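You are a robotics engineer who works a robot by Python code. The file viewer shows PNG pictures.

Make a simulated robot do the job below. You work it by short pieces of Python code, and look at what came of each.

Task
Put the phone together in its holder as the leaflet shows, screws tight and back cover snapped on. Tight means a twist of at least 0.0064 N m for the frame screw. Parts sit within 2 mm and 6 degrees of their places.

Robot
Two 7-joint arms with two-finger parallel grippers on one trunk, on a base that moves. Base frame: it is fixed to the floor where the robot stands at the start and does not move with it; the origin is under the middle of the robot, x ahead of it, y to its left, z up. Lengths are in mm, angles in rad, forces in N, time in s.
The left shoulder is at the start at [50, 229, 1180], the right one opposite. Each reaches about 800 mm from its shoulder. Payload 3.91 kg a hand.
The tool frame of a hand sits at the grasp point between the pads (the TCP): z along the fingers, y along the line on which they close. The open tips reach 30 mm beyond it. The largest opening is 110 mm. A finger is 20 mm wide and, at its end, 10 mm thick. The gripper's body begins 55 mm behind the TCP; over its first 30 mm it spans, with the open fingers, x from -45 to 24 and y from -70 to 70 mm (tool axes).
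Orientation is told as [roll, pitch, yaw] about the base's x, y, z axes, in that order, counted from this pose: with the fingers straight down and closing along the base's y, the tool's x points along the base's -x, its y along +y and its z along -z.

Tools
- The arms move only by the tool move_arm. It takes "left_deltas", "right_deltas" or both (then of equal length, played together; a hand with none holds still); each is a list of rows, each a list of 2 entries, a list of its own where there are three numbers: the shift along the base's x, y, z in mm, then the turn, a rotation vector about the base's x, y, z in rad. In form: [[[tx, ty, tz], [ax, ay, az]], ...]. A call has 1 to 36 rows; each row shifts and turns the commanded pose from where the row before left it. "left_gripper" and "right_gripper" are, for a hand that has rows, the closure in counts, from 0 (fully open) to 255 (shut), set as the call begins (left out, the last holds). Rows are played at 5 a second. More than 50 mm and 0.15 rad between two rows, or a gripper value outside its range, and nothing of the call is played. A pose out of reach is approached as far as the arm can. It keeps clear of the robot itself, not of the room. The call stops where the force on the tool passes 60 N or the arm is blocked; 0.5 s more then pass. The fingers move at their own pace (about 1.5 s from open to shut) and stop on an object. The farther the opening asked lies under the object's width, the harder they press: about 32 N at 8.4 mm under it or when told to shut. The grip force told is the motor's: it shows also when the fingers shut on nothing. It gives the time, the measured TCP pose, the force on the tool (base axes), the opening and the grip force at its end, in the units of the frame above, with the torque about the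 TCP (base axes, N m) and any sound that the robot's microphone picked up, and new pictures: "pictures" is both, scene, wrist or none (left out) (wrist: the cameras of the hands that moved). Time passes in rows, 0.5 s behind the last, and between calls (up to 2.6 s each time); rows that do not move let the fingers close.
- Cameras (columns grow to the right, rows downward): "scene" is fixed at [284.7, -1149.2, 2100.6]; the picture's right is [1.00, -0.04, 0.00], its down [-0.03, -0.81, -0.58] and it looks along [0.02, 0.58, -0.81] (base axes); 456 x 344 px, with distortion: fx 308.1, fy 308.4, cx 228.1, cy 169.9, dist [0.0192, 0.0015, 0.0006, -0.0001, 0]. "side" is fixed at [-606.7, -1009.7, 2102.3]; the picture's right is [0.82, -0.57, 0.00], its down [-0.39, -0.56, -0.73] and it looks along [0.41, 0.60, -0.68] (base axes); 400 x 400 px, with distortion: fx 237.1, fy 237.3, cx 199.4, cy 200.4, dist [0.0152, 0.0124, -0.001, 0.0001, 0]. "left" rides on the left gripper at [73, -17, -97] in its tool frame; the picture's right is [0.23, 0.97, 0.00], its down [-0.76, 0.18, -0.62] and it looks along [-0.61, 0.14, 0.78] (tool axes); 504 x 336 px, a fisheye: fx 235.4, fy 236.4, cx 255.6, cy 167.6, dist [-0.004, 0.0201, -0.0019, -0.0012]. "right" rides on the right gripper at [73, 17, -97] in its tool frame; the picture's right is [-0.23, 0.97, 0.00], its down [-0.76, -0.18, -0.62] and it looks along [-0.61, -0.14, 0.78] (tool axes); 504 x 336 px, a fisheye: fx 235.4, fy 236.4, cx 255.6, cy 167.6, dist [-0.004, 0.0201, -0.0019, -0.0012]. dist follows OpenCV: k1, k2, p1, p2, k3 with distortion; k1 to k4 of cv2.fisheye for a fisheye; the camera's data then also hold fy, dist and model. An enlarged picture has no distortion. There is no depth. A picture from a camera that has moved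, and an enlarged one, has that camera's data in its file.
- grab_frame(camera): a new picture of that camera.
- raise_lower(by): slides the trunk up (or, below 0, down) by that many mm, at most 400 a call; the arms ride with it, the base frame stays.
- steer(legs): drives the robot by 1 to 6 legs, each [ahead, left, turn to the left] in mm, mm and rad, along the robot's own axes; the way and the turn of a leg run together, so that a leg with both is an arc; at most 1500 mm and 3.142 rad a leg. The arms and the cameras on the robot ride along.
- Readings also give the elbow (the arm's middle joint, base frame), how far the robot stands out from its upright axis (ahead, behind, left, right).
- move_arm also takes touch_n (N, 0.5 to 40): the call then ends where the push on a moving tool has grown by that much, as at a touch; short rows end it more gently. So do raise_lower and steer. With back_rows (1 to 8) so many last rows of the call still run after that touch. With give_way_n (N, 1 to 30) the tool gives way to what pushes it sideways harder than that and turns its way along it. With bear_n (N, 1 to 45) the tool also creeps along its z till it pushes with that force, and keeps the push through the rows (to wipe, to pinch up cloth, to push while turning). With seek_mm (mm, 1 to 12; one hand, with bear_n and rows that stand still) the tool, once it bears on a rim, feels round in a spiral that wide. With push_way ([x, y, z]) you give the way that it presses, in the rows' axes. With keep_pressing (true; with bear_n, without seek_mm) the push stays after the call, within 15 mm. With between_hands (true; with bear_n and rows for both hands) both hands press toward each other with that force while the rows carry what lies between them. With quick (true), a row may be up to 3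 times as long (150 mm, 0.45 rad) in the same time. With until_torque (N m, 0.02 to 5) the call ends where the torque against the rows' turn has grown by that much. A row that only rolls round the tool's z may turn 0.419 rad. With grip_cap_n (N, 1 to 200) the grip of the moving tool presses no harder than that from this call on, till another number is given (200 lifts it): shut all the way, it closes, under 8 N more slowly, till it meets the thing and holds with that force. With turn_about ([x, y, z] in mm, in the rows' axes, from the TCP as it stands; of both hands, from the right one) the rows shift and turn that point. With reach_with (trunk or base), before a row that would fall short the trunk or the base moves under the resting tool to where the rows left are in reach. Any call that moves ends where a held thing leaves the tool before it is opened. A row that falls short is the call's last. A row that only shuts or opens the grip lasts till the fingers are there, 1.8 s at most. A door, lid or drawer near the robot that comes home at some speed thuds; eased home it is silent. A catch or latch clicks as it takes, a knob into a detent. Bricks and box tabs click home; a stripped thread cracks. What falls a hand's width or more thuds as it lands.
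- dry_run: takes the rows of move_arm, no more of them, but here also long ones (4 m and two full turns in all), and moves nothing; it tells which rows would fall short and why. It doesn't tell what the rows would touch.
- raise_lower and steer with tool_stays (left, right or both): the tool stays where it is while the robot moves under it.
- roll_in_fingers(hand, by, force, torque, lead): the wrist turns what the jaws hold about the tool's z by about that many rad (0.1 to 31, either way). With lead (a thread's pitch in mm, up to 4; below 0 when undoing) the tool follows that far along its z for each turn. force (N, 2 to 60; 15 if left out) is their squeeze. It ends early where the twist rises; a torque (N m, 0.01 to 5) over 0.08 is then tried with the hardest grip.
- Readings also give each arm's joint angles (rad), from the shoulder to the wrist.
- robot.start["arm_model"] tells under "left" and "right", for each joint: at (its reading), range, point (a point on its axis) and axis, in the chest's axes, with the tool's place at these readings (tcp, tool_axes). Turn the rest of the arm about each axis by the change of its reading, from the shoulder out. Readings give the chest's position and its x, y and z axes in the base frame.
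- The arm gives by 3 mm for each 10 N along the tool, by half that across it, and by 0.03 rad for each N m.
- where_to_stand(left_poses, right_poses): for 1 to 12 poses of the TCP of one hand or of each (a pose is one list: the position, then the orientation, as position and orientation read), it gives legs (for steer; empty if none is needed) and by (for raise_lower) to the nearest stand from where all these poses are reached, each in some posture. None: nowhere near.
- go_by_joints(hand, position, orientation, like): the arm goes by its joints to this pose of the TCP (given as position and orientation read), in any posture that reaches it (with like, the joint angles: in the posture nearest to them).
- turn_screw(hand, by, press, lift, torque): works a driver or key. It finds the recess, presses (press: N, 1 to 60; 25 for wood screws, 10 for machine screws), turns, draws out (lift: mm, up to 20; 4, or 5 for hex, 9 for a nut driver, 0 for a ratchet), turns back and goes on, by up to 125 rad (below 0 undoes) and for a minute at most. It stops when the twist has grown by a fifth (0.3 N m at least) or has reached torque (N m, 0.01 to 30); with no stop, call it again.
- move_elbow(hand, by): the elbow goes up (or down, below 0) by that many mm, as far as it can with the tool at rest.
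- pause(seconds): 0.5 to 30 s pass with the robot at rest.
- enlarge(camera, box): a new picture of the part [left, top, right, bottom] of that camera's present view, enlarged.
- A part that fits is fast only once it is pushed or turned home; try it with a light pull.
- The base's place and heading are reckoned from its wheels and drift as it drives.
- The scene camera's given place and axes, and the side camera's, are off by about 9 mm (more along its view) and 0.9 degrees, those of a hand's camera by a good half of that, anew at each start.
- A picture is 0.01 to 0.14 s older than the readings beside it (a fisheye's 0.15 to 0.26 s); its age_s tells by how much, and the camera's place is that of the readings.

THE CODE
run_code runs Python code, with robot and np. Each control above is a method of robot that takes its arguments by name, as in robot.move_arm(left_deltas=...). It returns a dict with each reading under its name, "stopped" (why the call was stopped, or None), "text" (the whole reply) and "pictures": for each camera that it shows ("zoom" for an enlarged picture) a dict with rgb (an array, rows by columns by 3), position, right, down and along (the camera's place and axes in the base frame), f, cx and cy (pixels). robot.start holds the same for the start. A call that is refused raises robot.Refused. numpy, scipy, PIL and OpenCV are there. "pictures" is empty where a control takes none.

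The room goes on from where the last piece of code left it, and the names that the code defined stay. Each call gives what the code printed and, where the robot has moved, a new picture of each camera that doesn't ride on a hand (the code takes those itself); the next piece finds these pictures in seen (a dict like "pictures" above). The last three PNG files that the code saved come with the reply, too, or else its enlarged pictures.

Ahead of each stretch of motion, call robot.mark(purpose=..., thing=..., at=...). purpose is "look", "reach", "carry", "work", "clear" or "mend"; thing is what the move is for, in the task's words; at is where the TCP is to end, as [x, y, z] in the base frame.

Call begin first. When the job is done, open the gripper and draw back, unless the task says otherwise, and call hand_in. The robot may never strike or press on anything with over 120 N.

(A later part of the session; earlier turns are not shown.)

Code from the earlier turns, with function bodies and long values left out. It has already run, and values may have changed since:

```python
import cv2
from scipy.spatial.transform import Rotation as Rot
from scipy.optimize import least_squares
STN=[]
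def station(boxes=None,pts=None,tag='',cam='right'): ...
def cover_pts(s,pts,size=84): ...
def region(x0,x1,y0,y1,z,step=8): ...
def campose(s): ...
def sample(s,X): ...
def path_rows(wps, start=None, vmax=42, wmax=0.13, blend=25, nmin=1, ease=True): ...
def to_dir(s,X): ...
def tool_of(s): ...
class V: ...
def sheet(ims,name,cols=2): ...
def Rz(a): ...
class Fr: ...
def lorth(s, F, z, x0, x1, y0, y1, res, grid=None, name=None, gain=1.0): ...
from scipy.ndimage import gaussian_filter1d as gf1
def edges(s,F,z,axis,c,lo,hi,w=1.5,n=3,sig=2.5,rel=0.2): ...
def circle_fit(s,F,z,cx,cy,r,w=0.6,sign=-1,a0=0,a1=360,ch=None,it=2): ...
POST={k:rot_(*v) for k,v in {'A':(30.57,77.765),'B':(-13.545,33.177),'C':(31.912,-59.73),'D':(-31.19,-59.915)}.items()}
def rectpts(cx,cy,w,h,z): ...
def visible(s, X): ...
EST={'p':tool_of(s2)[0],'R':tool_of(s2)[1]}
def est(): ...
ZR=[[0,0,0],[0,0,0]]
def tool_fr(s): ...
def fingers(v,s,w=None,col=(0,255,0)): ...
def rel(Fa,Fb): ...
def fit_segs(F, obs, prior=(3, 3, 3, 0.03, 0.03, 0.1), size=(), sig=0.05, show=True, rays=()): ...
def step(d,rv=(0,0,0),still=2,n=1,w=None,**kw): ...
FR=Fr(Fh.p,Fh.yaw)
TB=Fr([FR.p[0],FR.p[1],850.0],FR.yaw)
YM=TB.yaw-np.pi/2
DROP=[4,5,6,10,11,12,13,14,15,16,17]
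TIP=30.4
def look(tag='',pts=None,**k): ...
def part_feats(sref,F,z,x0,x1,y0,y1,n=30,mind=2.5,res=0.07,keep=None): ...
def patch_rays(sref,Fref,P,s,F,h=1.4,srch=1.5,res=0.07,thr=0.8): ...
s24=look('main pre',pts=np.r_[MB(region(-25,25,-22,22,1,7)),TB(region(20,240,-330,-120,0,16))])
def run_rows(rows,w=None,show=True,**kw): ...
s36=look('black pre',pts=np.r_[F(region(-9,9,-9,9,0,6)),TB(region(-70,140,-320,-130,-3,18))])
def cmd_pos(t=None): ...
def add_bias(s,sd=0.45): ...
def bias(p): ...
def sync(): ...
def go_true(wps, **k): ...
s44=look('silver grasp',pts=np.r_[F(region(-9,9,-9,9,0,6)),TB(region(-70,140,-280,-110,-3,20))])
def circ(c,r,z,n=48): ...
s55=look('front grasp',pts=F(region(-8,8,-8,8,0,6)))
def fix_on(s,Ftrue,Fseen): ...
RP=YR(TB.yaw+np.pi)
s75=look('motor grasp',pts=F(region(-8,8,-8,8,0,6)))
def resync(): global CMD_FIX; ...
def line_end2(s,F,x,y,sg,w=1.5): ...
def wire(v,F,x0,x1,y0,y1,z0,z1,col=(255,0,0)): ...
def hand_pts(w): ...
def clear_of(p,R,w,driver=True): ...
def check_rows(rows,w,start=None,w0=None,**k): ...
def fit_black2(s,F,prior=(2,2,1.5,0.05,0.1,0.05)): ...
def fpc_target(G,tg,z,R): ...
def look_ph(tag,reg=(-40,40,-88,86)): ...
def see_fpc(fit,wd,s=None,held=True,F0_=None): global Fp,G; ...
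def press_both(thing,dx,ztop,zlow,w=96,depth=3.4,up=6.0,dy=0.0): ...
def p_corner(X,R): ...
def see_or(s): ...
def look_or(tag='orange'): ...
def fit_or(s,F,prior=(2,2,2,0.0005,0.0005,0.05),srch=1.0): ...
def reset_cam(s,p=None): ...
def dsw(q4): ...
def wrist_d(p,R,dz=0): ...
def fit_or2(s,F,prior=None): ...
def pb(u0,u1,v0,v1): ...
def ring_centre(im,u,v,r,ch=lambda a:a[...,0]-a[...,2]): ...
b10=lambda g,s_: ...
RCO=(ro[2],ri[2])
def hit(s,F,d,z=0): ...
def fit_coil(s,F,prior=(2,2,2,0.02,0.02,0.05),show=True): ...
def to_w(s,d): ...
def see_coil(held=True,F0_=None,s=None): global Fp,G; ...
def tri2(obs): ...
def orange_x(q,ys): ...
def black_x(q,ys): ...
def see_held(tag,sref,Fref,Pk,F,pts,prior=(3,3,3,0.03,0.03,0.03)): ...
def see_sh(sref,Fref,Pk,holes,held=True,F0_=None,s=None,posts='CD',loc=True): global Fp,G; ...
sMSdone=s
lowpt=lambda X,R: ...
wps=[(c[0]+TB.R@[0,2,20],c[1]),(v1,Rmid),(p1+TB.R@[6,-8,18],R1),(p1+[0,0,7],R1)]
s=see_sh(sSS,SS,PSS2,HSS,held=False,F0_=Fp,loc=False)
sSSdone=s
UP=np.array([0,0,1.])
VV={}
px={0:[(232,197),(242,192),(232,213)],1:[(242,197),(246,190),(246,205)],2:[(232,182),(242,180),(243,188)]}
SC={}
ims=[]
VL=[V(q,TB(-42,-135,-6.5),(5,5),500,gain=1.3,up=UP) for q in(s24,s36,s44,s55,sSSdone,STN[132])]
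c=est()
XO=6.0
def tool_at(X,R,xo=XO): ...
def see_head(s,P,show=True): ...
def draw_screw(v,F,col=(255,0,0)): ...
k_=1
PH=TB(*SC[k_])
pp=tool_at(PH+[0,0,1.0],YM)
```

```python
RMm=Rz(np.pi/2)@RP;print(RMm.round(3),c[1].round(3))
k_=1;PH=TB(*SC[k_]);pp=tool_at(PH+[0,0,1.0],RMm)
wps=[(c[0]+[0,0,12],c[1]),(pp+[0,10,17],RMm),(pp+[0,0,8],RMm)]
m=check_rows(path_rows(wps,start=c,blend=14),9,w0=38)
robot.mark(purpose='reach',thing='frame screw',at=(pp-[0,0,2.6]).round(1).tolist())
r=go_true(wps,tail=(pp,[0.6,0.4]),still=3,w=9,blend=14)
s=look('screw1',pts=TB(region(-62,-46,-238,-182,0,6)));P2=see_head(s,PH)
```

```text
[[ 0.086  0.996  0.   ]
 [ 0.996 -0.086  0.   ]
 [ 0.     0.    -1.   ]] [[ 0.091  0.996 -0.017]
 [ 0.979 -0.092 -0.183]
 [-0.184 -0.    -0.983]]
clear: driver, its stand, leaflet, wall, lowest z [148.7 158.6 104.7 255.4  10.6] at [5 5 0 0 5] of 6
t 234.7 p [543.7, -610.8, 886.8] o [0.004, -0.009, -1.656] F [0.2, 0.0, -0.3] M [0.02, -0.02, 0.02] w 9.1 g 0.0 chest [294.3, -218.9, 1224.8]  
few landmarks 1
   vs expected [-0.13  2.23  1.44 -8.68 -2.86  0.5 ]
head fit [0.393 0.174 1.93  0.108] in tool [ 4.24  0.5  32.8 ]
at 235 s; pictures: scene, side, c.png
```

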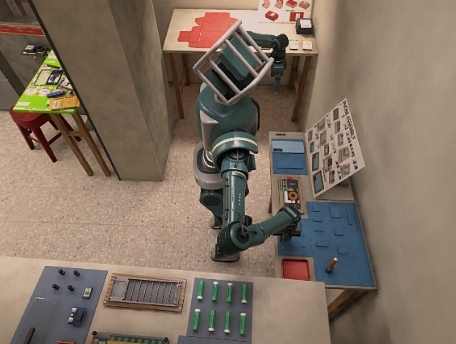

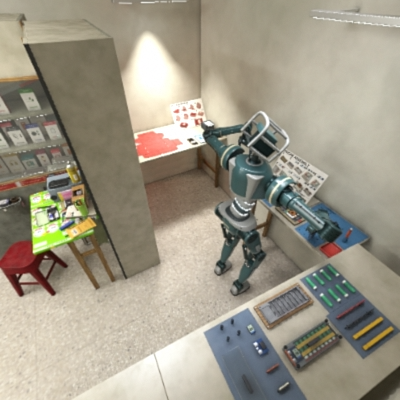

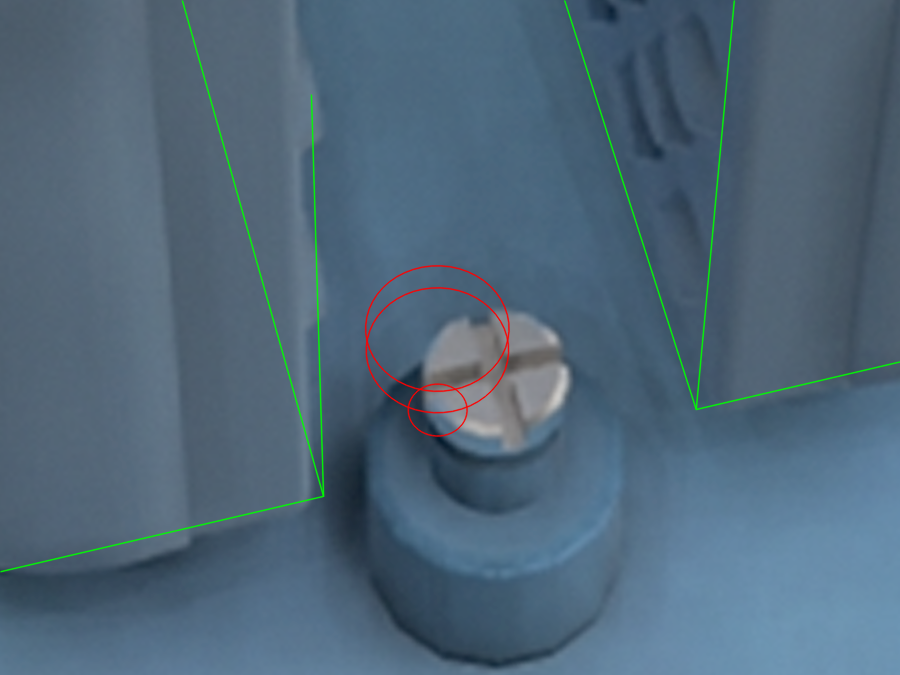

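```python
def find_head(s,P,R=4.0,F=None):
    F=Fr(P,TB.yaw) if F is None else F;res=0.05;im=lorth(s,F,0,-R,R,-R,R,res).astype(float);m=((im[...,0]-im[...,2])>-4)&(im.mean(2)>70)
    k=np.zeros((81,81),np.float32);cv2.circle(k,(40,40),37,1,-1);sc_=cv2.filter2D(m.astype(np.float32),-1,k,borderType=cv2.BORDER_CONSTANT);j,i=np.unravel_index(sc_.argmax(),sc_.shape)
    c_=circle_fit(s,F,0,R-j*res,R-i*res,1.85,w=0.35,ch=(1,0,-1),sign=-1);return F(c_[0],c_[1],0),c_
def loc_pts(s,pairs,sr=0.002):
    # pairs: (true point, point where it appears under the present pose)
    rays=[(s,np.array(a),to_dir(s,b)) for a,b in pairs];O=Fr([0,0,0],0);c0=np.mean([a for a,b in pairs],0);O=Fr(c0,0)
    F,_=fit_segs(O,[],(3,3,3,sr,sr,sr*1.5),rays=[(q,a-c0,d) for q,a,d in rays],sig=0.03);fix_on(s,O,F);print('  fix',rel(O,F))
def find_collar(s,P):
    F=Fr(P,TB.yaw);res=0.05;R=4.0;im=cv2.GaussianBlur(lorth(s,F,0,-R,R,-R,R,res).astype(float).mean(2),(0,0),8);j,i=np.unravel_index(im[20:-20,20:-20].argmin(),(120,120))
    c_=circle_fit(s,F,0,R-(j+20)*res,R-(i+20)*res,0.85,w=0.45,ch=(1,1,1),sign=1);return F(c_[0],c_[1],0),c_
COL0=TB(-54.2,-187.98,-0.61)
a1,c1=find_head(s,PH);a0,c0=find_head(s,TB(*SC[0]));b0,cb=find_collar(s,COL0+(a0-TB(*SC[0])));print(c1,c0,cb)
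loc_pts(s,[(PH,a1),(TB(*SC[0]),a0),(COL0,b0)])
P2,_=find_head(s,PH);print(tool_fr(s).inv(P2).round(2),EST['p']-cmd_pos(),bias(EST['p']))
v=draw_screw(V(s,PH-[0,0,1],(12,9),700,gain=1.3,up=UP),Fr(P2,0));fingers(v,s)
sheet([v,draw_screw(V(s,TB(*SC[0]),(12,9),700,gain=1.3,up=TB.R[:,1]*-1),Fr(TB(*SC[0]),0)).line(Fr(COL0,0)(circ((0,0),0.85,0)))],'c.png')
```

```text
[-0.803  1.932  1.86   0.04 ] [-0.686  2.108  1.896  0.028] [0.054 0.025 0.87  0.01 ]
  n 0 3 med res 0.007 out 0 sd [0.03 0.05 0.16] [2.  2.  0.9] dsize []
  fix Fr([-0.42  2.29  0.6 ], yaw -0.0033, up [-0.  0.])
[ 6.31 -0.61 32.18] [ 1.463 -1.338 -1.318] [ 1.057 -1.267 -2.141]
at 235 s; pictures: c.png
```

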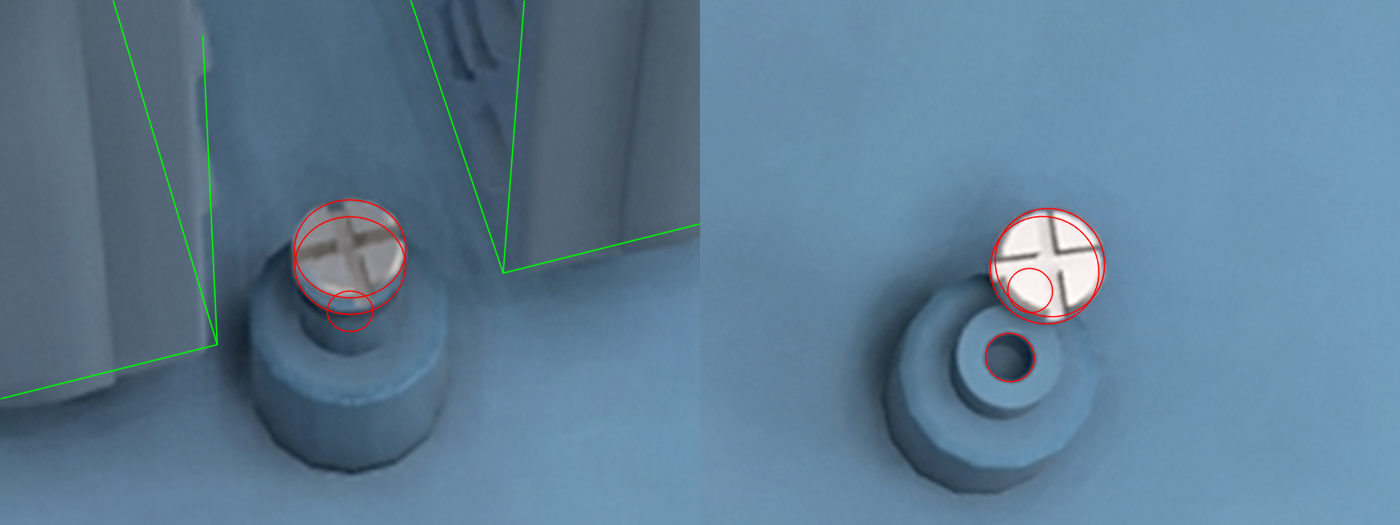

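```python
add_bias(s)
def stn(tag,pts):
    s=station(tag=tag);DROP.add(s['id']) if isinstance(DROP,set) else DROP.append(s['id'])
    reset_cam(s,EST['p']);cover_pts(s,pts);return s
def see_stand(k,others=(0,),col=True):
    PH=TB(*SC[k]);s=stn('screw',np.concatenate([TB(region(SC[j][0]-5,SC[j][0]+5,SC[j][1]-5,SC[j][1]+6,0,5)) for j in (k,)+tuple(others)]+([TB(region(-59,-49,-193,-183,0,5))] if col else [])))
    a1,c1=find_head(s,PH);prs=[(PH,a1)]
    for j in others: prs.append((TB(*SC[j]),find_head(s,TB(*SC[j])+a1-PH)[0]))
    if col: prs.append((COL0,find_collar(s,COL0+a1-PH)[0]))
    loc_pts(s,prs);P2,c_=find_head(s,PH);print('head in tool',tool_fr(s).inv(P2).round(2),c_)
    v=draw_screw(V(s,PH-[0,0,1],(12,9),800,gain=1.3,up=UP),Fr(P2,0));fingers(v,s);sheet([v],'c.png');return s
d=EST['R']@[0.0,-0.4,0]
r=run_rows([[(d+[0,0,-2.0]).tolist(),[0,0,0]],[[0,0,-1.35],[0,0,0]],ZR,ZR,ZR])
s=see_stand(1)
```

```text
t 235.8 p [543.8, -611.8, 883.3] o [0.004, -0.009, -1.656] F [0.0, 0.0, 0.4] M [-0.03, 0.0, 0.02] w 9.1 g 0.0 chest [294.2, -219.0, 1224.8]  
  n 0 3 med res 0.002 out 0 sd [0.03 0.05 0.16] [2.  2.  0.9] dsize []
  fix Fr([ 0.24 -0.47 -0.66], yaw -0.0013, up [-0.  0.])
head in tool [ 5.86  0.02 29.48] [ 0.001 -0.     1.81   0.064]
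at 236 s; pictures: scene, side, c.png
```

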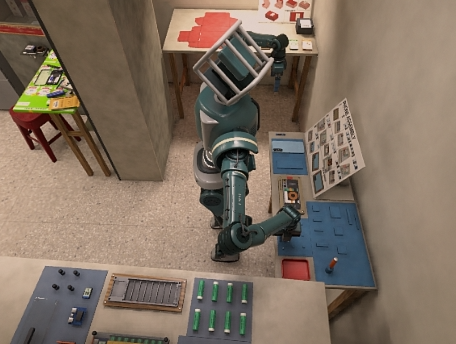

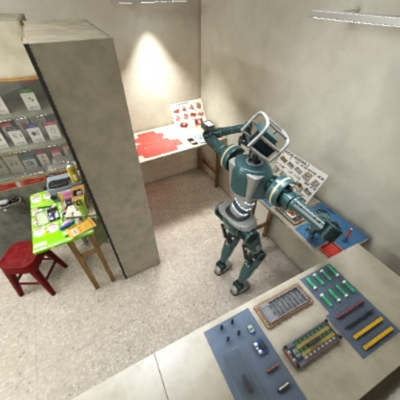

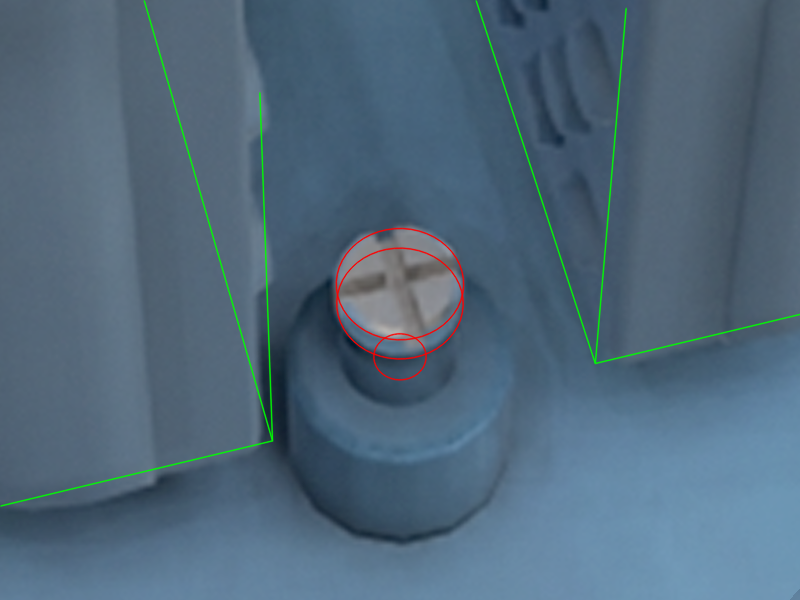

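```python
r=step([0,0,-0.85],still=3)
s=see_stand(1)
```

```text
t 236.7 p [544.3, -612.3, 882.8] o [0.004, -0.009, -1.656] F [0.1, -0.9, 0.5] M [-0.04, 0.04, -0.01] w 9.1 g 0.0 chest [294.2, -218.9, 1224.8]  
  n 0 3 med res 0.006 out 0 sd [0.03 0.05 0.16] [2.  2.  0.9] dsize []
  fix Fr([0.01 0.97 0.03], yaw -0.0028, up [-0.  0.])
head in tool [ 6.83 -0.14 28.59] [-0.007  0.002  1.813  0.064]
at 237 s; pictures: scene, side, c.png
```

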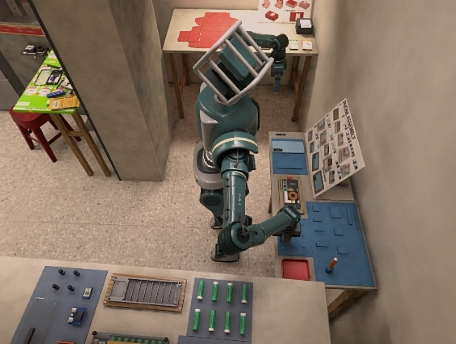

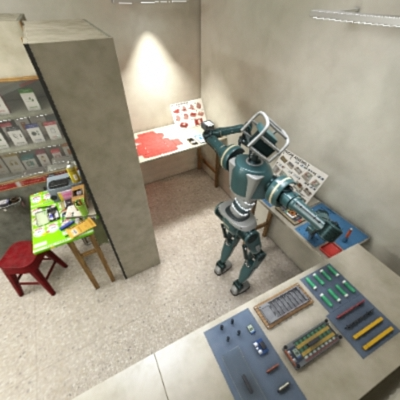

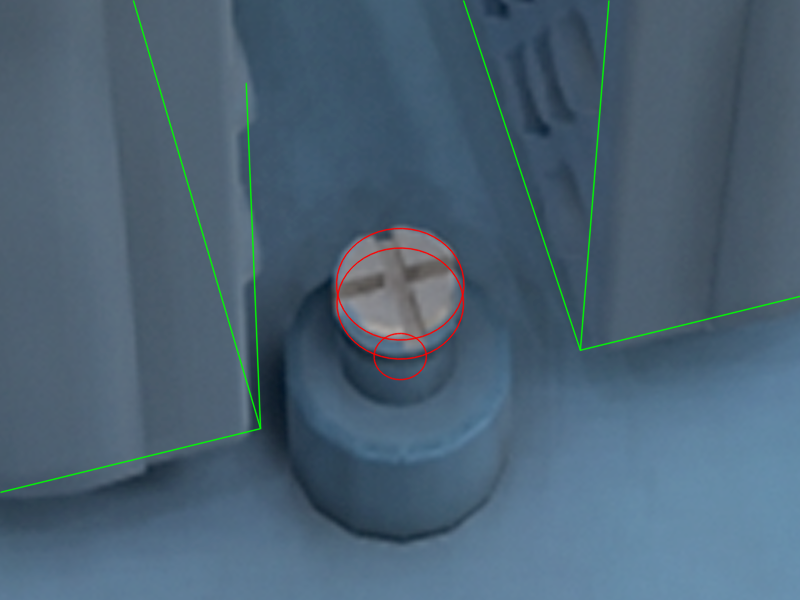

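```python
add_bias(s);sync();GS=tool_fr(s).inv(PH);T_pick=tool_fr(s)
r=run_rows([ZR,ZR,ZR],w=1.7)
def see_grip(tag='screw held',span=(9,7)):
    s=station(tag=tag);DROP.add(s['id']) if isinstance(DROP,set) else DROP.append(s['id'])
    reset_cam(s,EST['p']);T_=tool_fr(s);cover_pts(s,T_([[GS[0]+a,b,GS[2]+c_] for a in(-3,3) for b in(-3,3) for c_ in(0,5)]))
    Fs=Fr(T_(*GS),R=T_.R@np.diag([1,-1,-1.]));v=draw_screw(V(s,Fs(0,0,-2),span,700,gain=1.5,up=UP),Fs);sheet([v,V(s,Fs(0,0,-2),span,700,gain=1.5,up=UP)],'c.png');return s
s=see_grip()
```

```text
t 237.7 p [544.2, -612.6, 882.8] o [0.003, 0.0, -1.656] F [0.0, 0.3, -0.3] M [0.01, -0.02, -0.03] w 2.9 g 32.0 chest [294.2, -219.0, 1224.8]
at 238 s; pictures: scene, side, c.png
```

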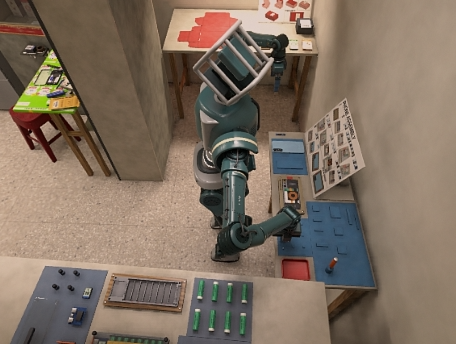

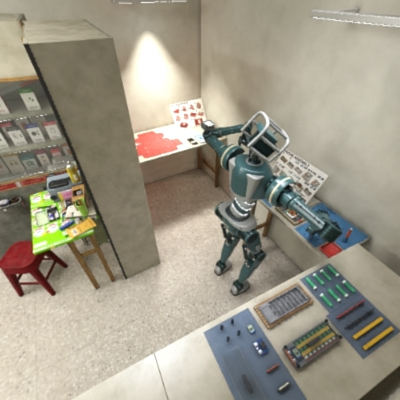

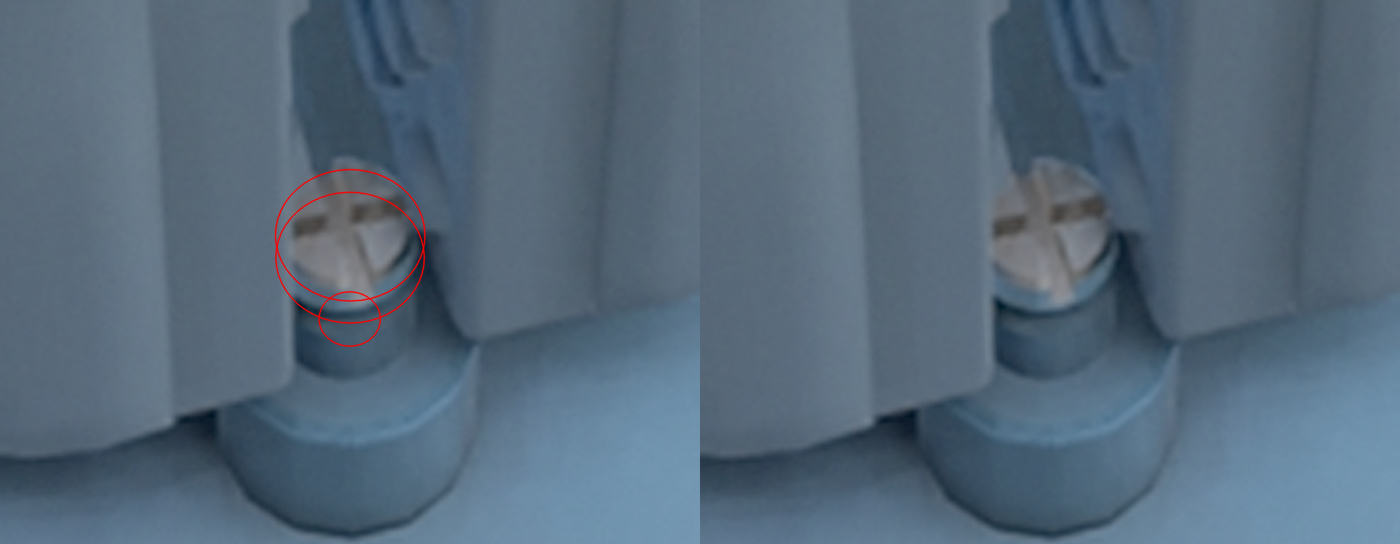

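```python
ZH=4.6;LS=4.6
def hole(k): return FR(*POST[k],ZH)
GS=GS+[-0.3,0.04,0]
def carry_screw(k,R,h=2.5):
    c=est();p1=hole(k)+[0,0,LS+h]-R@GS
    zt=max(c[0][2]+12,p1[2]+9)
    wps=[(c[0]+[0,0,6],c[1]),(np.r_[c[0][:2],zt],c[1]),(np.r_[p1[:2],zt],R),(p1+[0,0,5],R)]
    m=check_rows(path_rows(wps,start=c,blend=6),3)
    robot.mark(purpose='carry',thing='frame screw',at=(p1-[0,0,h+1.2]).round(1).tolist())
    rows=[[[0,0,3.0],[0,0,0]],[[0,0,4.0],[0,0,0]]];cc=cmd_pos()+[0,0,7]
    rows+=path_rows([(np.array(p)-bias(np.array(p)),R_) for p,R_ in wps[1:]],start=(cc,c[1]),blend=8)
    rows+=[[[0,0,-3.0],[0,0,0]],[[0,0,-2.0],[0,0,0]]]
    t=robot.dry_run(right_deltas=rows)['text'];assert 'every row' in t,t
    r=run_rows(rows+[ZR]*3);EST['p']=p1;return r
r=carry_screw('D',EST['R'])
s=look('hole D',pts=FR(region(-42,40,-84,-10,4,9)));T_=tool_fr(s)
def show_hole(s,k,span=(7,6)):
    T_=tool_fr(s);Fs=Fr(T_(*GS),R=T_.R@np.diag([1,-1,-1.]));Fh=Fr(hole(k),FR.yaw)
    v=draw_screw(V(s,hole(k)+[0,0,2],span,700,gain=1.8,up=UP),Fs).line(Fh(rectpts(0,0,2.05,2.05,0)),(0,255,0));sheet([v,V(s,hole(k)+[0,0,2],span,700,gain=1.8,up=UP)],'c.png')
    e=Fh.inv(Fs(0,0,-LS));print('tip from hole',e.round(2));return e
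e=show_hole(s,'D')
```

```text
clear: driver, its stand, leaflet, wall, lowest z [149.2 158.9 131.9 285.8   9.7] at [0 0 5 5 0] of 6
t 240.4 p [581.7, -443.3, 897.8] o [0.002, -0.005, -1.656] F [0.0, -0.6, 0.0] M [0.05, 0.03, -0.02] w 2.9 g 32.0 chest [294.5, -218.4, 1221.7]  
st 140 lm 5/14 inl 4 med 1.32 e [ 0.18 -1.06 -0.57  2.11  0.49  3.38] sd [0.18 0.35 0.42 2.63 2.5  2.07] 
   tool [ 581.55 -446.08  896.62] [ 0.002 -0.001 -1.652]
   vs expected [-0.06 -0.77 -0.28  8.05  1.41  1.25]
tip from hole [-0.05 -0.55  2.27]
at 240 s; pictures: scene, side, c.png
```

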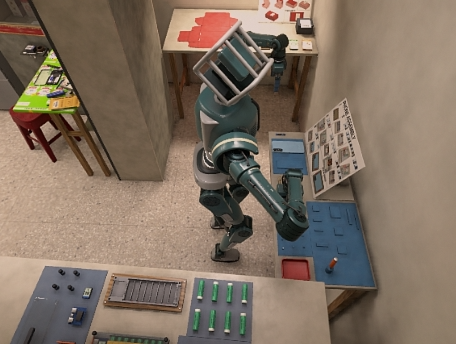

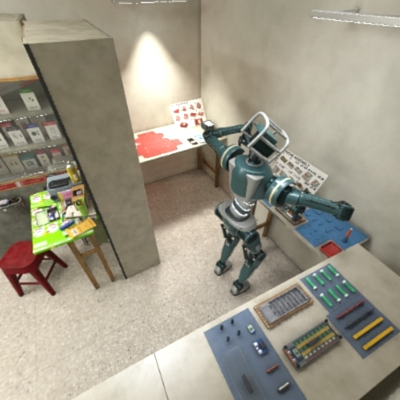

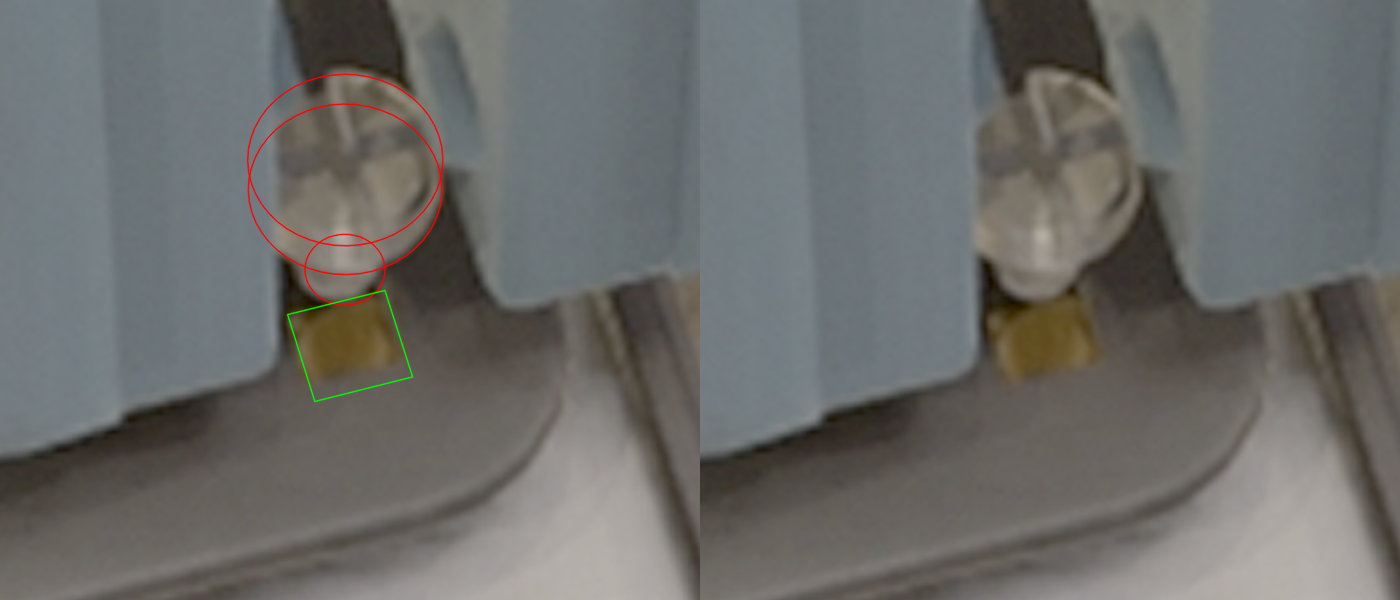

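```python
a=lorth(sSSdone,FR,ZH,-42,42,-86,20,0.09,grid=10,gain=1.5);b=lorth(s,FR,ZH,-42,42,-86,20,0.09,grid=10,gain=1.5);sheet([a,b],'c.png',cols=1)
```

```text
at 240 s; pictures: c.png
```

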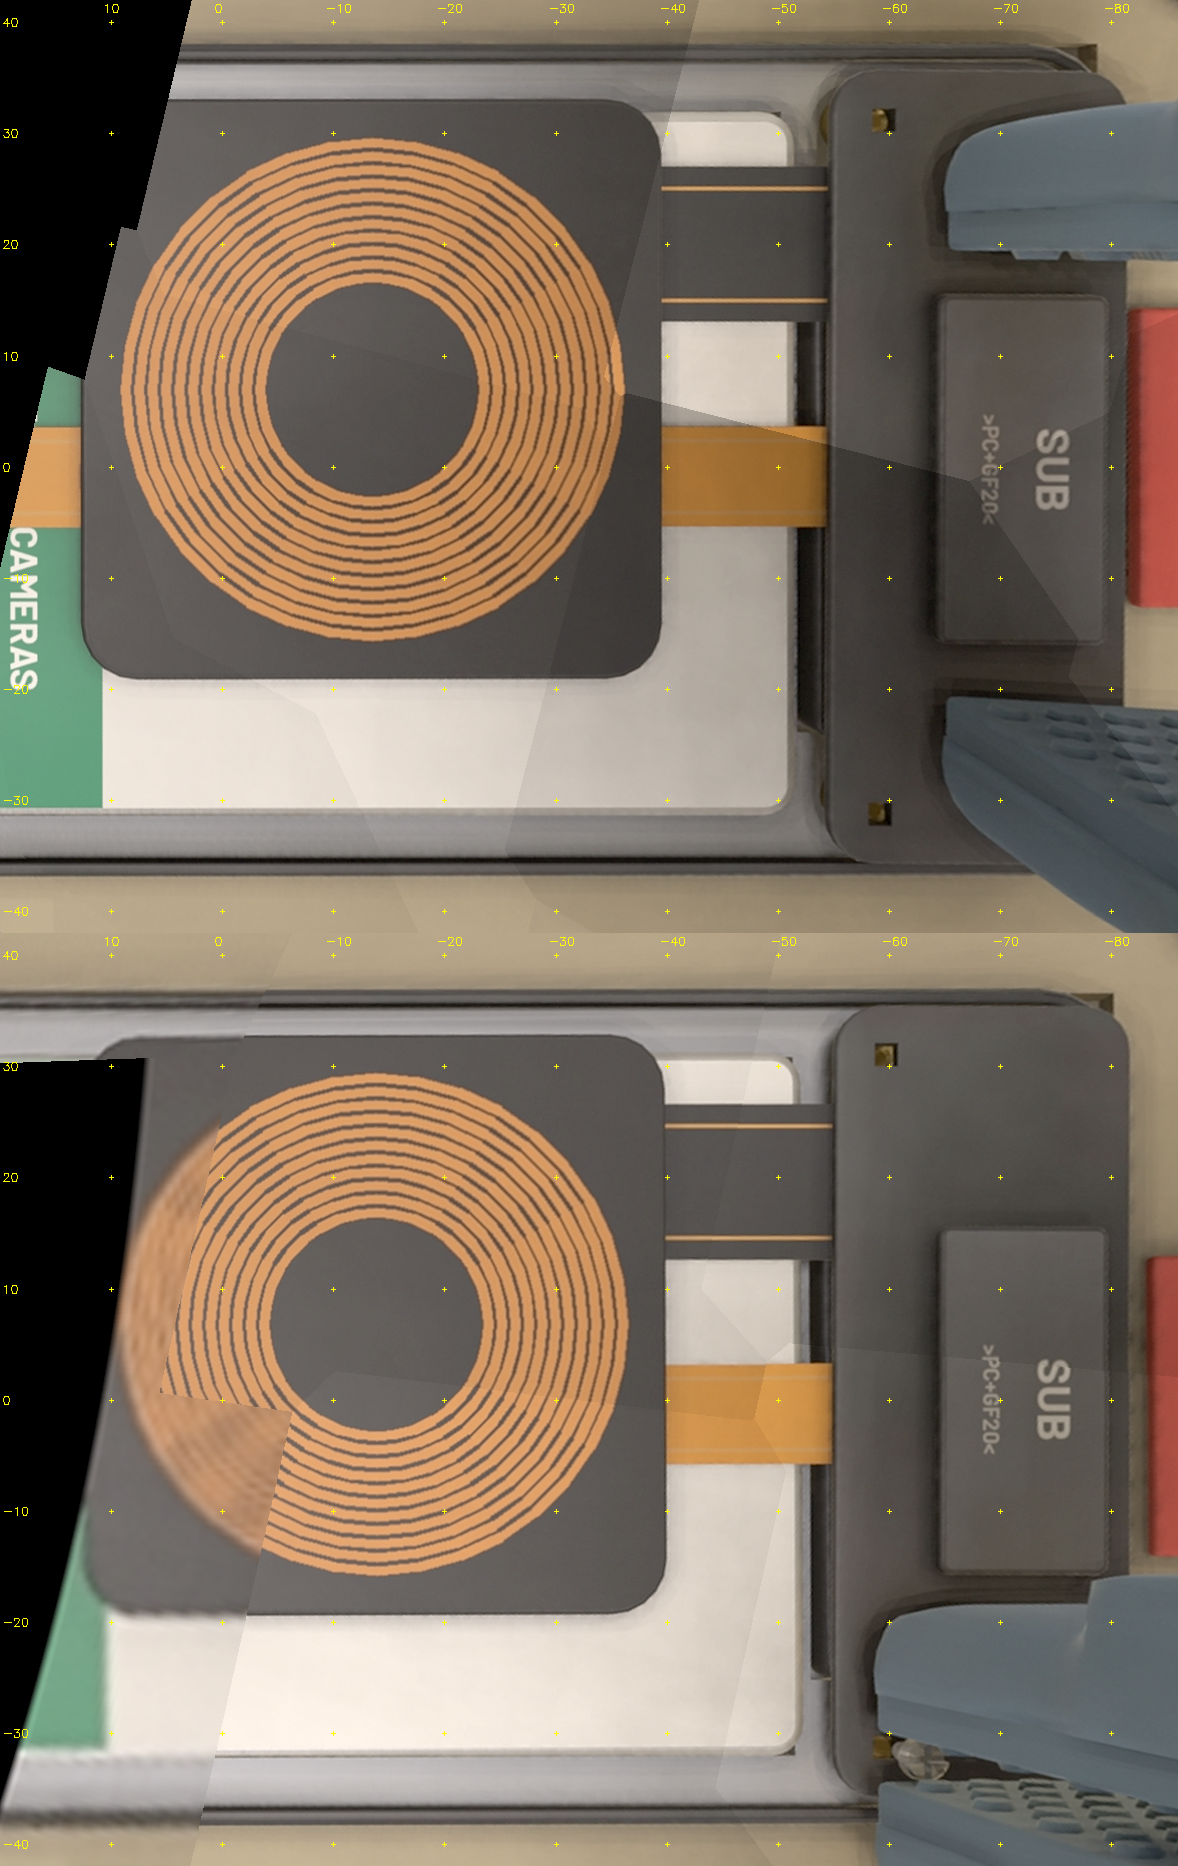

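```python
def ring_obs(s,F,w=0.55):
    Cc,Rc=campose(s);obs=[]
    for r0,sg in((RCO[0],-1),(RCO[1],1)):
        an=np.radians(np.arange(0,360,7.5));rr=np.arange(r0-w*(1 if sg<0 else 2.5),r0+w*(2.5 if sg<0 else 1),0.02);A_,R_=np.meshgrid(an,rr,indexing='ij')
        im,mk_=sample(s,F(np.stack([R_*np.cos(A_),R_*np.sin(A_),0*A_],-1)));m=sg*(gf1(im.astype(float),3,axis=1,order=1,mode='nearest')@np.array([1,0,-1.]))
        for a,row,k_ in zip(an,m,mk_):
            P=F(rr[row.argmax()]*np.cos(a),rr[row.argmax()]*np.sin(a),0)
            if row.max()>2.2 and k_.all() and visible(s,P) and 3<row.argmax()<len(rr)-4: obs.append((to_dir(s,P),r0))
    return obs
Fc=fit_coil(sSSdone,Fr(FR(7,-13.6,4.35),FR.yaw),prior=(2,2,2,0.001,0.001,0.05),show=False);print('coil in 135',rel(FR,Fc))
Fc2=fit_coil(sMSdone,Fr(FR(7,-13.6,4.35),FR.yaw),prior=(2,2,2,0.001,0.001,0.05),show=False);print('coil in 128',rel(FR,Fc2))
COIL=Fr(Fc.p,FR.yaw)
TOP={'sub':(sSSdone,part_feats(sSSdone,FR,ZH+1.55,-5,5,-77,-68,n=5,mind=2.5)),'main':(sMSdone,part_feats(sMSdone,FR,ZH+1.55,3,15,47,57,n=5,mind=2.5))}
def loc_top(s,sr=0.003,show=True):
    C0,R0=campose(s)
    for it,(srch,w) in enumerate(((1.8,0.6),(0.5,0.3))):
        C,R=campose(s);ob=ring_obs(s,COIL,w);rays=[]
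        for k,(sr_,Pk) in TOP.items(): rays+=[(FR(p),d) for _,p,d in patch_rays(sr_,FR,Pk,s,FR,h=2.0,srch=srch,thr=0.75)]
        if it==0 and len(ob)<20: ob=[]
        D=np.array([o[0] for o in ob]).reshape(-1,3);r0=np.array([o[1] for o in ob]);piv=FR(0,0,4)
        def cam(v): Q=Rot.from_rotvec(v[3:]*1e-3).as_matrix();return C0+v[:3],Q@R0
        def f(v):
            C_,R_=cam(v);Cl=COIL.inv(C_);Dl=D@R_.T@COIL.R;H=Cl+Dl*(-Cl[2]/Dl[:,2])[:,None];r=[(np.linalg.norm(H[:,:2],axis=1)-r0)/0.08]
            for P,d in rays: x=(P-C_)@R_;n=np.linalg.norm(x);r.append((x/n-d)*n/0.04)
            return np.r_[np.concatenate(r),v[:3]/3,v[3:]/(sr*1e3)]
        q=least_squares(f,np.zeros(6),loss='soft_l1');s['Cb'],s['Rb']=cam(q.x)
    sd=np.sqrt(np.diag(np.linalg.inv(q.jac.T@q.jac)))
    if show: print('  top: ring',len(ob),'feats',len(rays),'res %.2f'%np.median(np.abs(q.fun)),'move',q.x.round(2),'sd',sd.round(2))
    if s is STN[-1]: EST['p'],EST['R']=tool_of(s)
reset_cam(s);loc_top(s)
def hole_edges(s,k):
    Fh=Fr(hole(k),FR.yaw);return {n:edges(s,Fh,0,ax,c_,-0.5,0.5,w=0.6,n=2) for n,ax,c_ in(('X+',0,1.03),('X-',0,-1.03),('Y+',1,1.03),('Y-',1,-1.03))}
for q,k in((sSSdone,'C'),(sSSdone,'D'),(s,'C'),(s,'D'),(sMSdone,'A')): print(q['id'],k,hole_edges(q,k))
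e=show_hole(s,'D')
```

```text
coil in 135 Fr([  6.99 -13.45   4.69], yaw 0.0011, up [-0.001  0.001])
coil in 128 Fr([  7.21 -13.37   4.85], yaw 0.0006, up [ 0.    -0.002])
  top: ring 80 feats 5 res 0.35 move [-0.33 -0.07  0.31  5.1  -2.13  2.72] sd [0.44 0.28 0.2  2.15 3.19 0.5 ]
135 C {'X+': [(0.55, 5.2), (0.84, -4.6)], 'X-': [(-1.05, -2.4), (-0.82, 1.4)], 'Y+': [(0.93, 1.7)], 'Y-': [(-1.14, -4.3), (-0.48, 2.6)]}
135 D {'X+': [(0.5, -0.9), (1.07, 2.0)], 'X-': [(-0.96, -4.0), (-0.52, 2.2)], 'Y+': [(1.05, 2.3)], 'Y-': [(-1.05, -4.0), (-0.48, 2.7)]}
140 C {'X+': [(0.74, -7.7), (1.05, 6.8)], 'X-': [(-1.04, -2.2)], 'Y+': [(1.05, 4.4)], 'Y-': [(-0.99, -7.1), (-0.57, 9.0)]}
140 D {'X+': [(1.19, -4.2), (1.47, 7.2)], 'X-': [(-0.76, -1.8), (-0.56, 1.7)], 'Y+': [(0.58, 0.5), (1.1, 1.2)], 'Y-': [(-1.26, -2.1), (-0.66, -5.8)]}
128 A {'X+': [(0.63, 0.5), (1.02, 1.8)], 'X-': [(-1.06, -4.2), (-0.65, 3.5)], 'Y+': [(0.57, -2.6), (0.93, 4.6)], 'Y-': [(-1.15, -1.6), (-0.7, -0.7)]}
tip from hole [ 0.07 -0.13  2.16]
at 240 s; pictures: c.png
```

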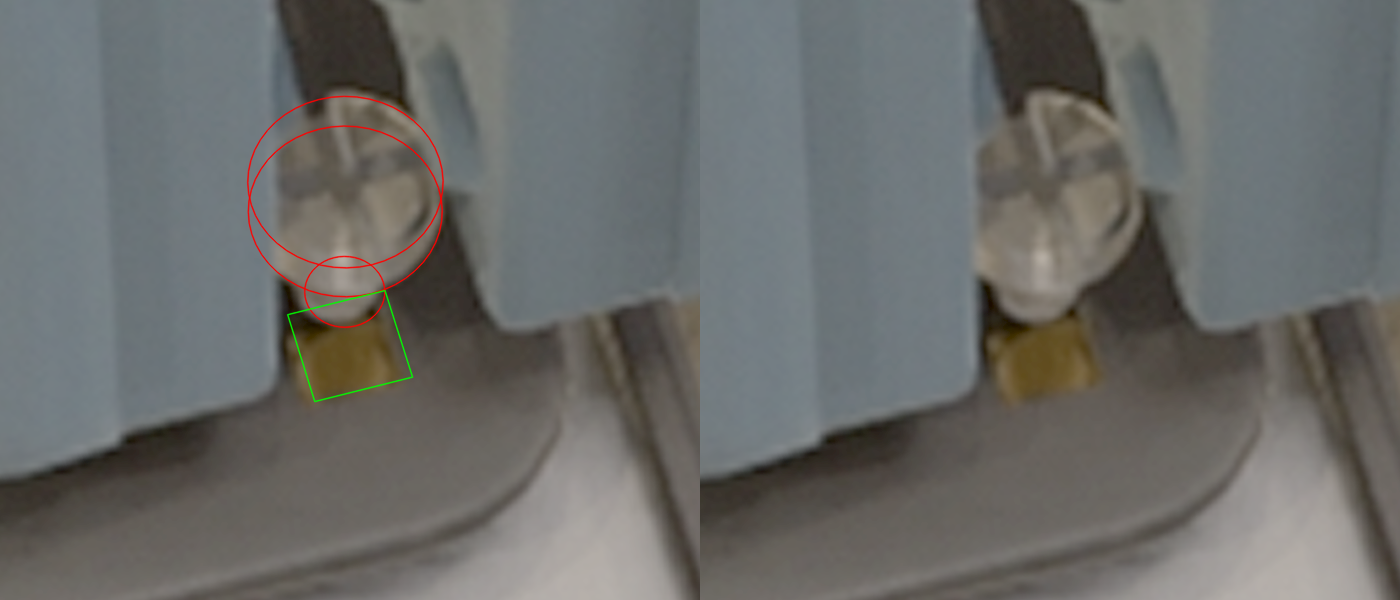

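```python
add_bias(s);GS=GS+[-0.1,0.1,0]
def top_pts(k):
    y=POST[k][1];return FR(region(-36,36,max(-82,y-25),min(y+70,84),4.6,9))
def see_hole(k,span=(7,6)):
    s=stn('hole '+k,top_pts(k));loc_top(s);e=show_hole(s,k,span);print('  ',hole_edges(s,k));return s
r=step([0,0.1,-1.7],n=2,still=3)
s=see_hole('D')
```

```text
t 241.5 p [581.2, -443.2, 897.3] o [0.002, -0.005, -1.656] F [0.1, 0.0, 0.6] M [-0.02, -0.03, 0.03] w 2.9 g 32.2 chest [294.5, -218.4, 1221.7]  
  top: ring 85 feats 5 res 0.36 move [-1.53 -0.29  1.15  3.55 -1.88  3.73] sd [0.41 0.26 0.18 1.96 2.99 0.47]
tip from hole [-0.91 -0.29  1.29]
   {'X+': [(0.49, 3.0)], 'X-': [(-0.9, 1.9), (-0.72, -0.9)], 'Y+': [(1.07, -1.8), (1.36, 0.9)], 'Y-': [(-1.4, -1.9), (-0.53, 1.5)]}
at 242 s; pictures: scene, side, c.png
```

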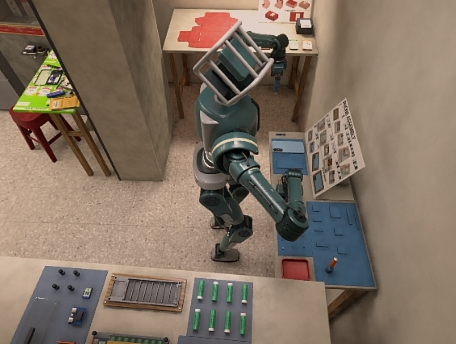

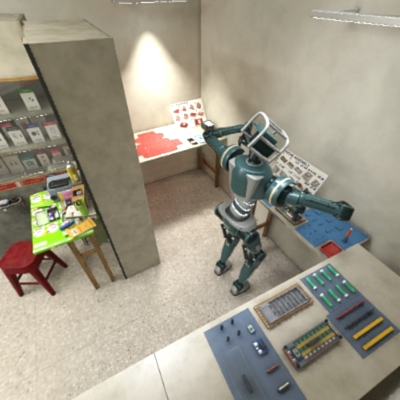

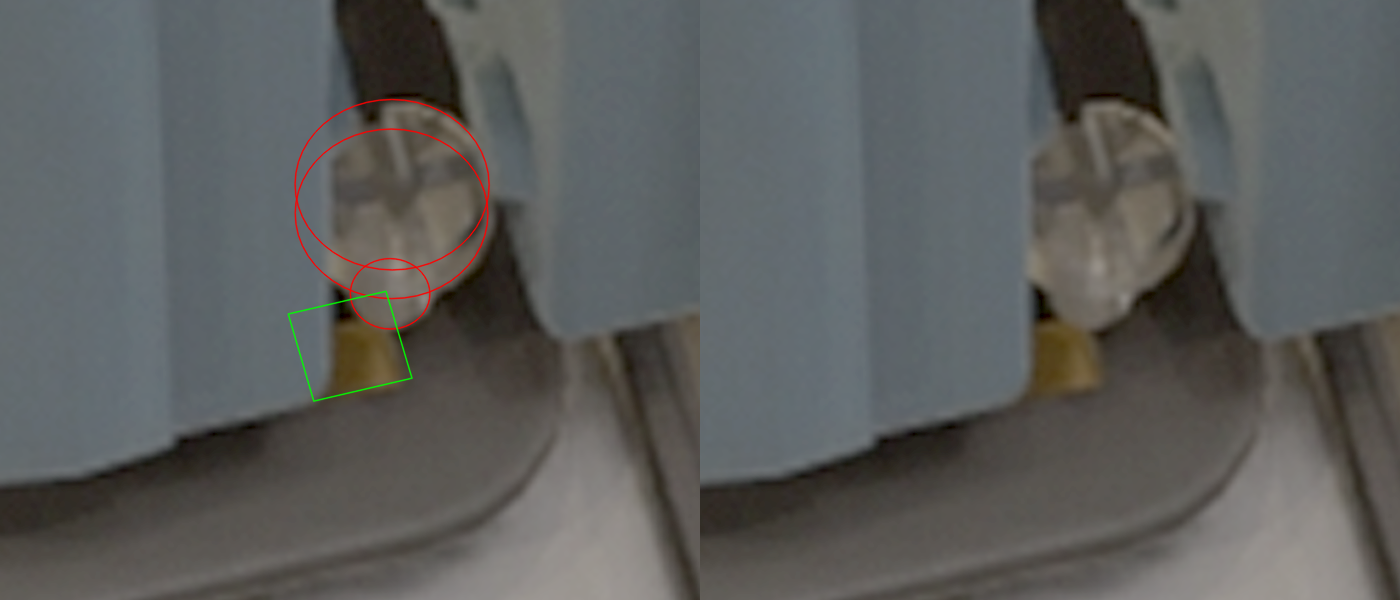

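```python
GS=GS+[0.03,-0.1,0]
r=step([0.55,0.0,-0.7],still=3)
s=see_hole('D')
```

```text
t 242.4 p [582.4, -443.9, 895.8] o [0.002, -0.005, -1.656] F [-0.7, -0.3, 0.0] M [-0.01, 0.0, -0.01] w 2.9 g 31.9 chest [294.5, -218.4, 1221.7]  
  top: ring 85 feats 5 res 0.30 move [ 0.55 -0.29 -0.59  2.95 -2.29  4.  ] sd [0.43 0.25 0.18 1.91 3.17 0.46]
tip from hole [ 0.63 -0.24 -0.28]
   {'X+': [(0.79, -1.3), (1.54, -4.6)], 'X-': [(-0.89, 2.7)], 'Y+': [(1.09, -1.3), (1.41, 0.4)], 'Y-': [(-0.9, 1.5), (-0.52, -1.5)]}
at 242 s; pictures: scene, side, c.png
```

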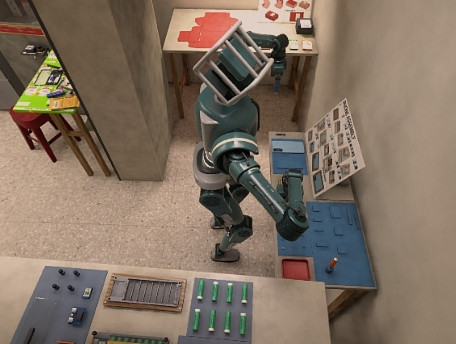

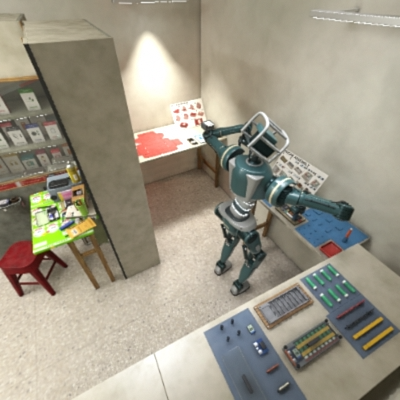

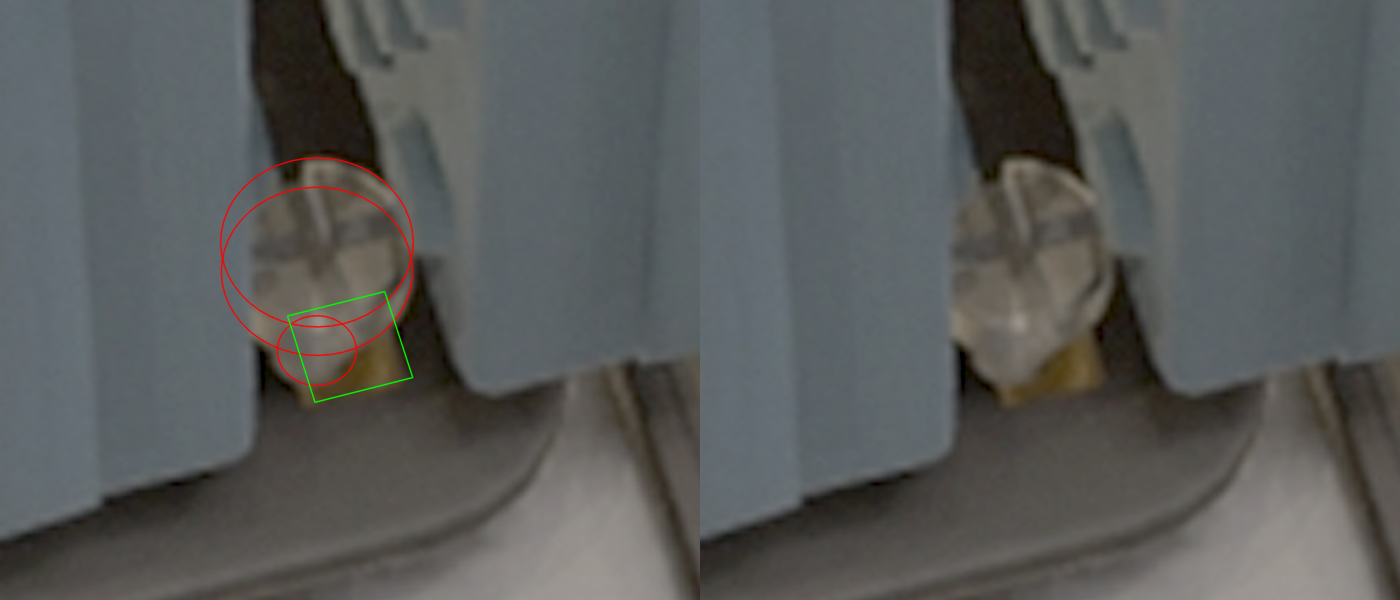

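```python
r=step([-0.2,0.1,-1.0],still=3)
print(r.get('right_mean force'))
s=see_hole('D')
```

```text
t 243.3 p [580.6, -444.1, 895.2] o [0.002, -0.007, -1.656] F [-1.0, -2.0, -0.7] M [-0.01, 0.05, -0.05] w 2.9 g 31.6 chest [294.5, -218.5, 1221.7]  
[-0.51, -0.74, -0.06]
  top: ring 86 feats 5 res 0.40 move [-0.44 -0.77  0.39  6.42 -1.48  2.72] sd [0.39 0.27 0.18 2.06 2.91 0.51]
tip from hole [ 0.32 -0.31 -1.39]
   {'X+': [(0.54, -2.7), (1.28, -1.8)], 'X-': [(-1.53, 2.2), (-0.85, 1.2)], 'Y+': [(0.49, -1.8), (1.09, -1.8)], 'Y-': [(-1.18, 0.9), (-0.5, 1.4)]}
at 243 s; pictures: scene, side, c.png
```

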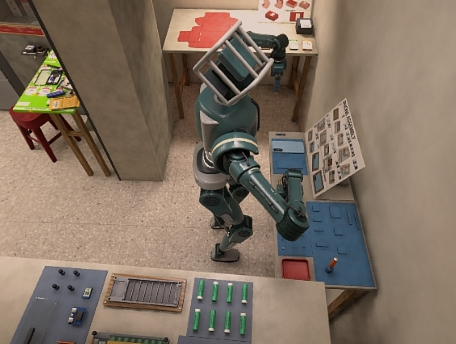

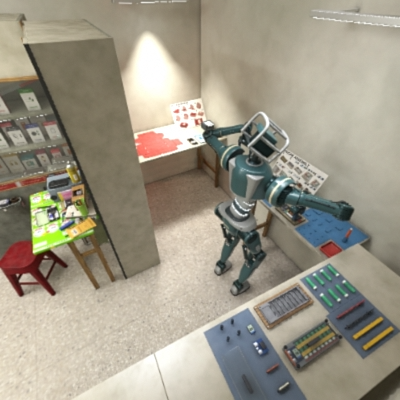

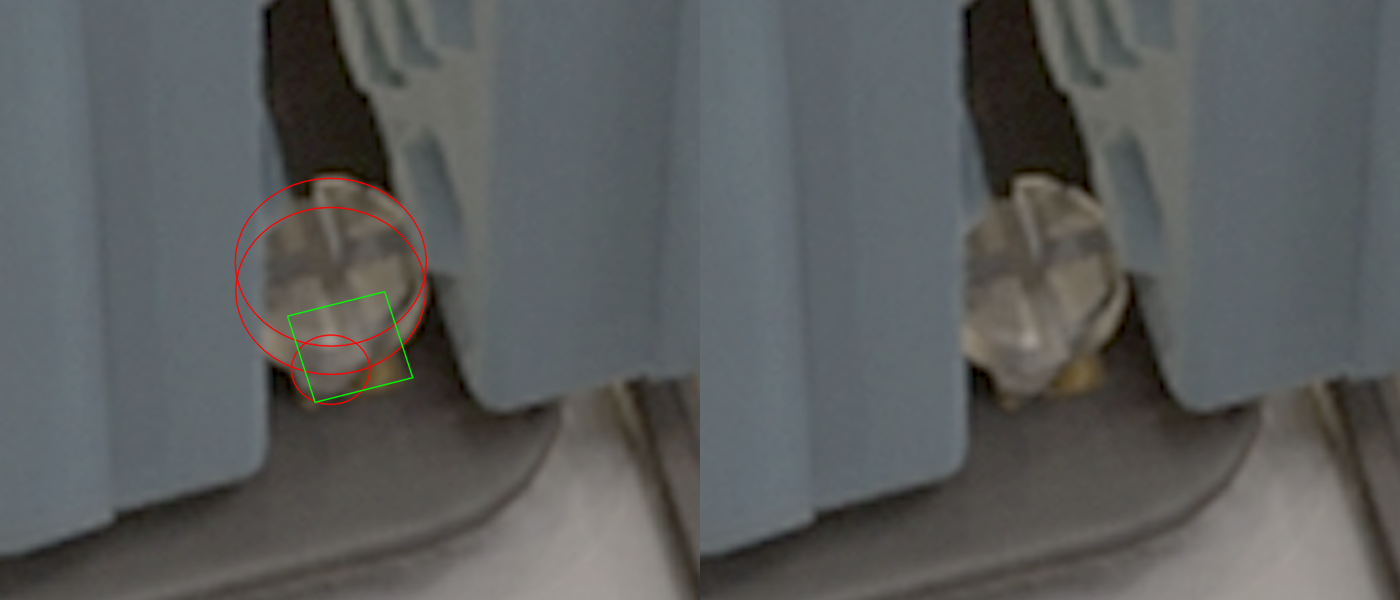

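```python
r=step([0,0,-0.9],still=3)
print(r.get('right_mean force'))
s=see_hole('D')
```

```text
t 244.2 p [580.6, -444.1, 895.2] o [0.002, -0.007, -1.656] F [-2.0, -1.8, 0.1] M [-0.04, 0.02, 0.01] w 2.9 g 31.9 chest [294.5, -218.6, 1221.7]  
[-0.5, -2.33, 0.12]
  top: ring 86 feats 5 res 0.41 move [-0.6  -0.04  1.13  3.93 -2.03  2.83] sd [0.42 0.26 0.18 2.01 3.09 0.5 ]
tip from hole [ 0.14 -0.13 -1.51]
   {'X+': [(1.39, -2.9), (1.59, 2.4)], 'X-': [(-1.49, 2.1), (-0.49, 2.1)], 'Y+': [(0.63, -2.9), (1.02, -4.6)], 'Y-': [(-1.51, 1.4), (-0.9, 1.0)]}
at 244 s; pictures: scene, side, c.png
```

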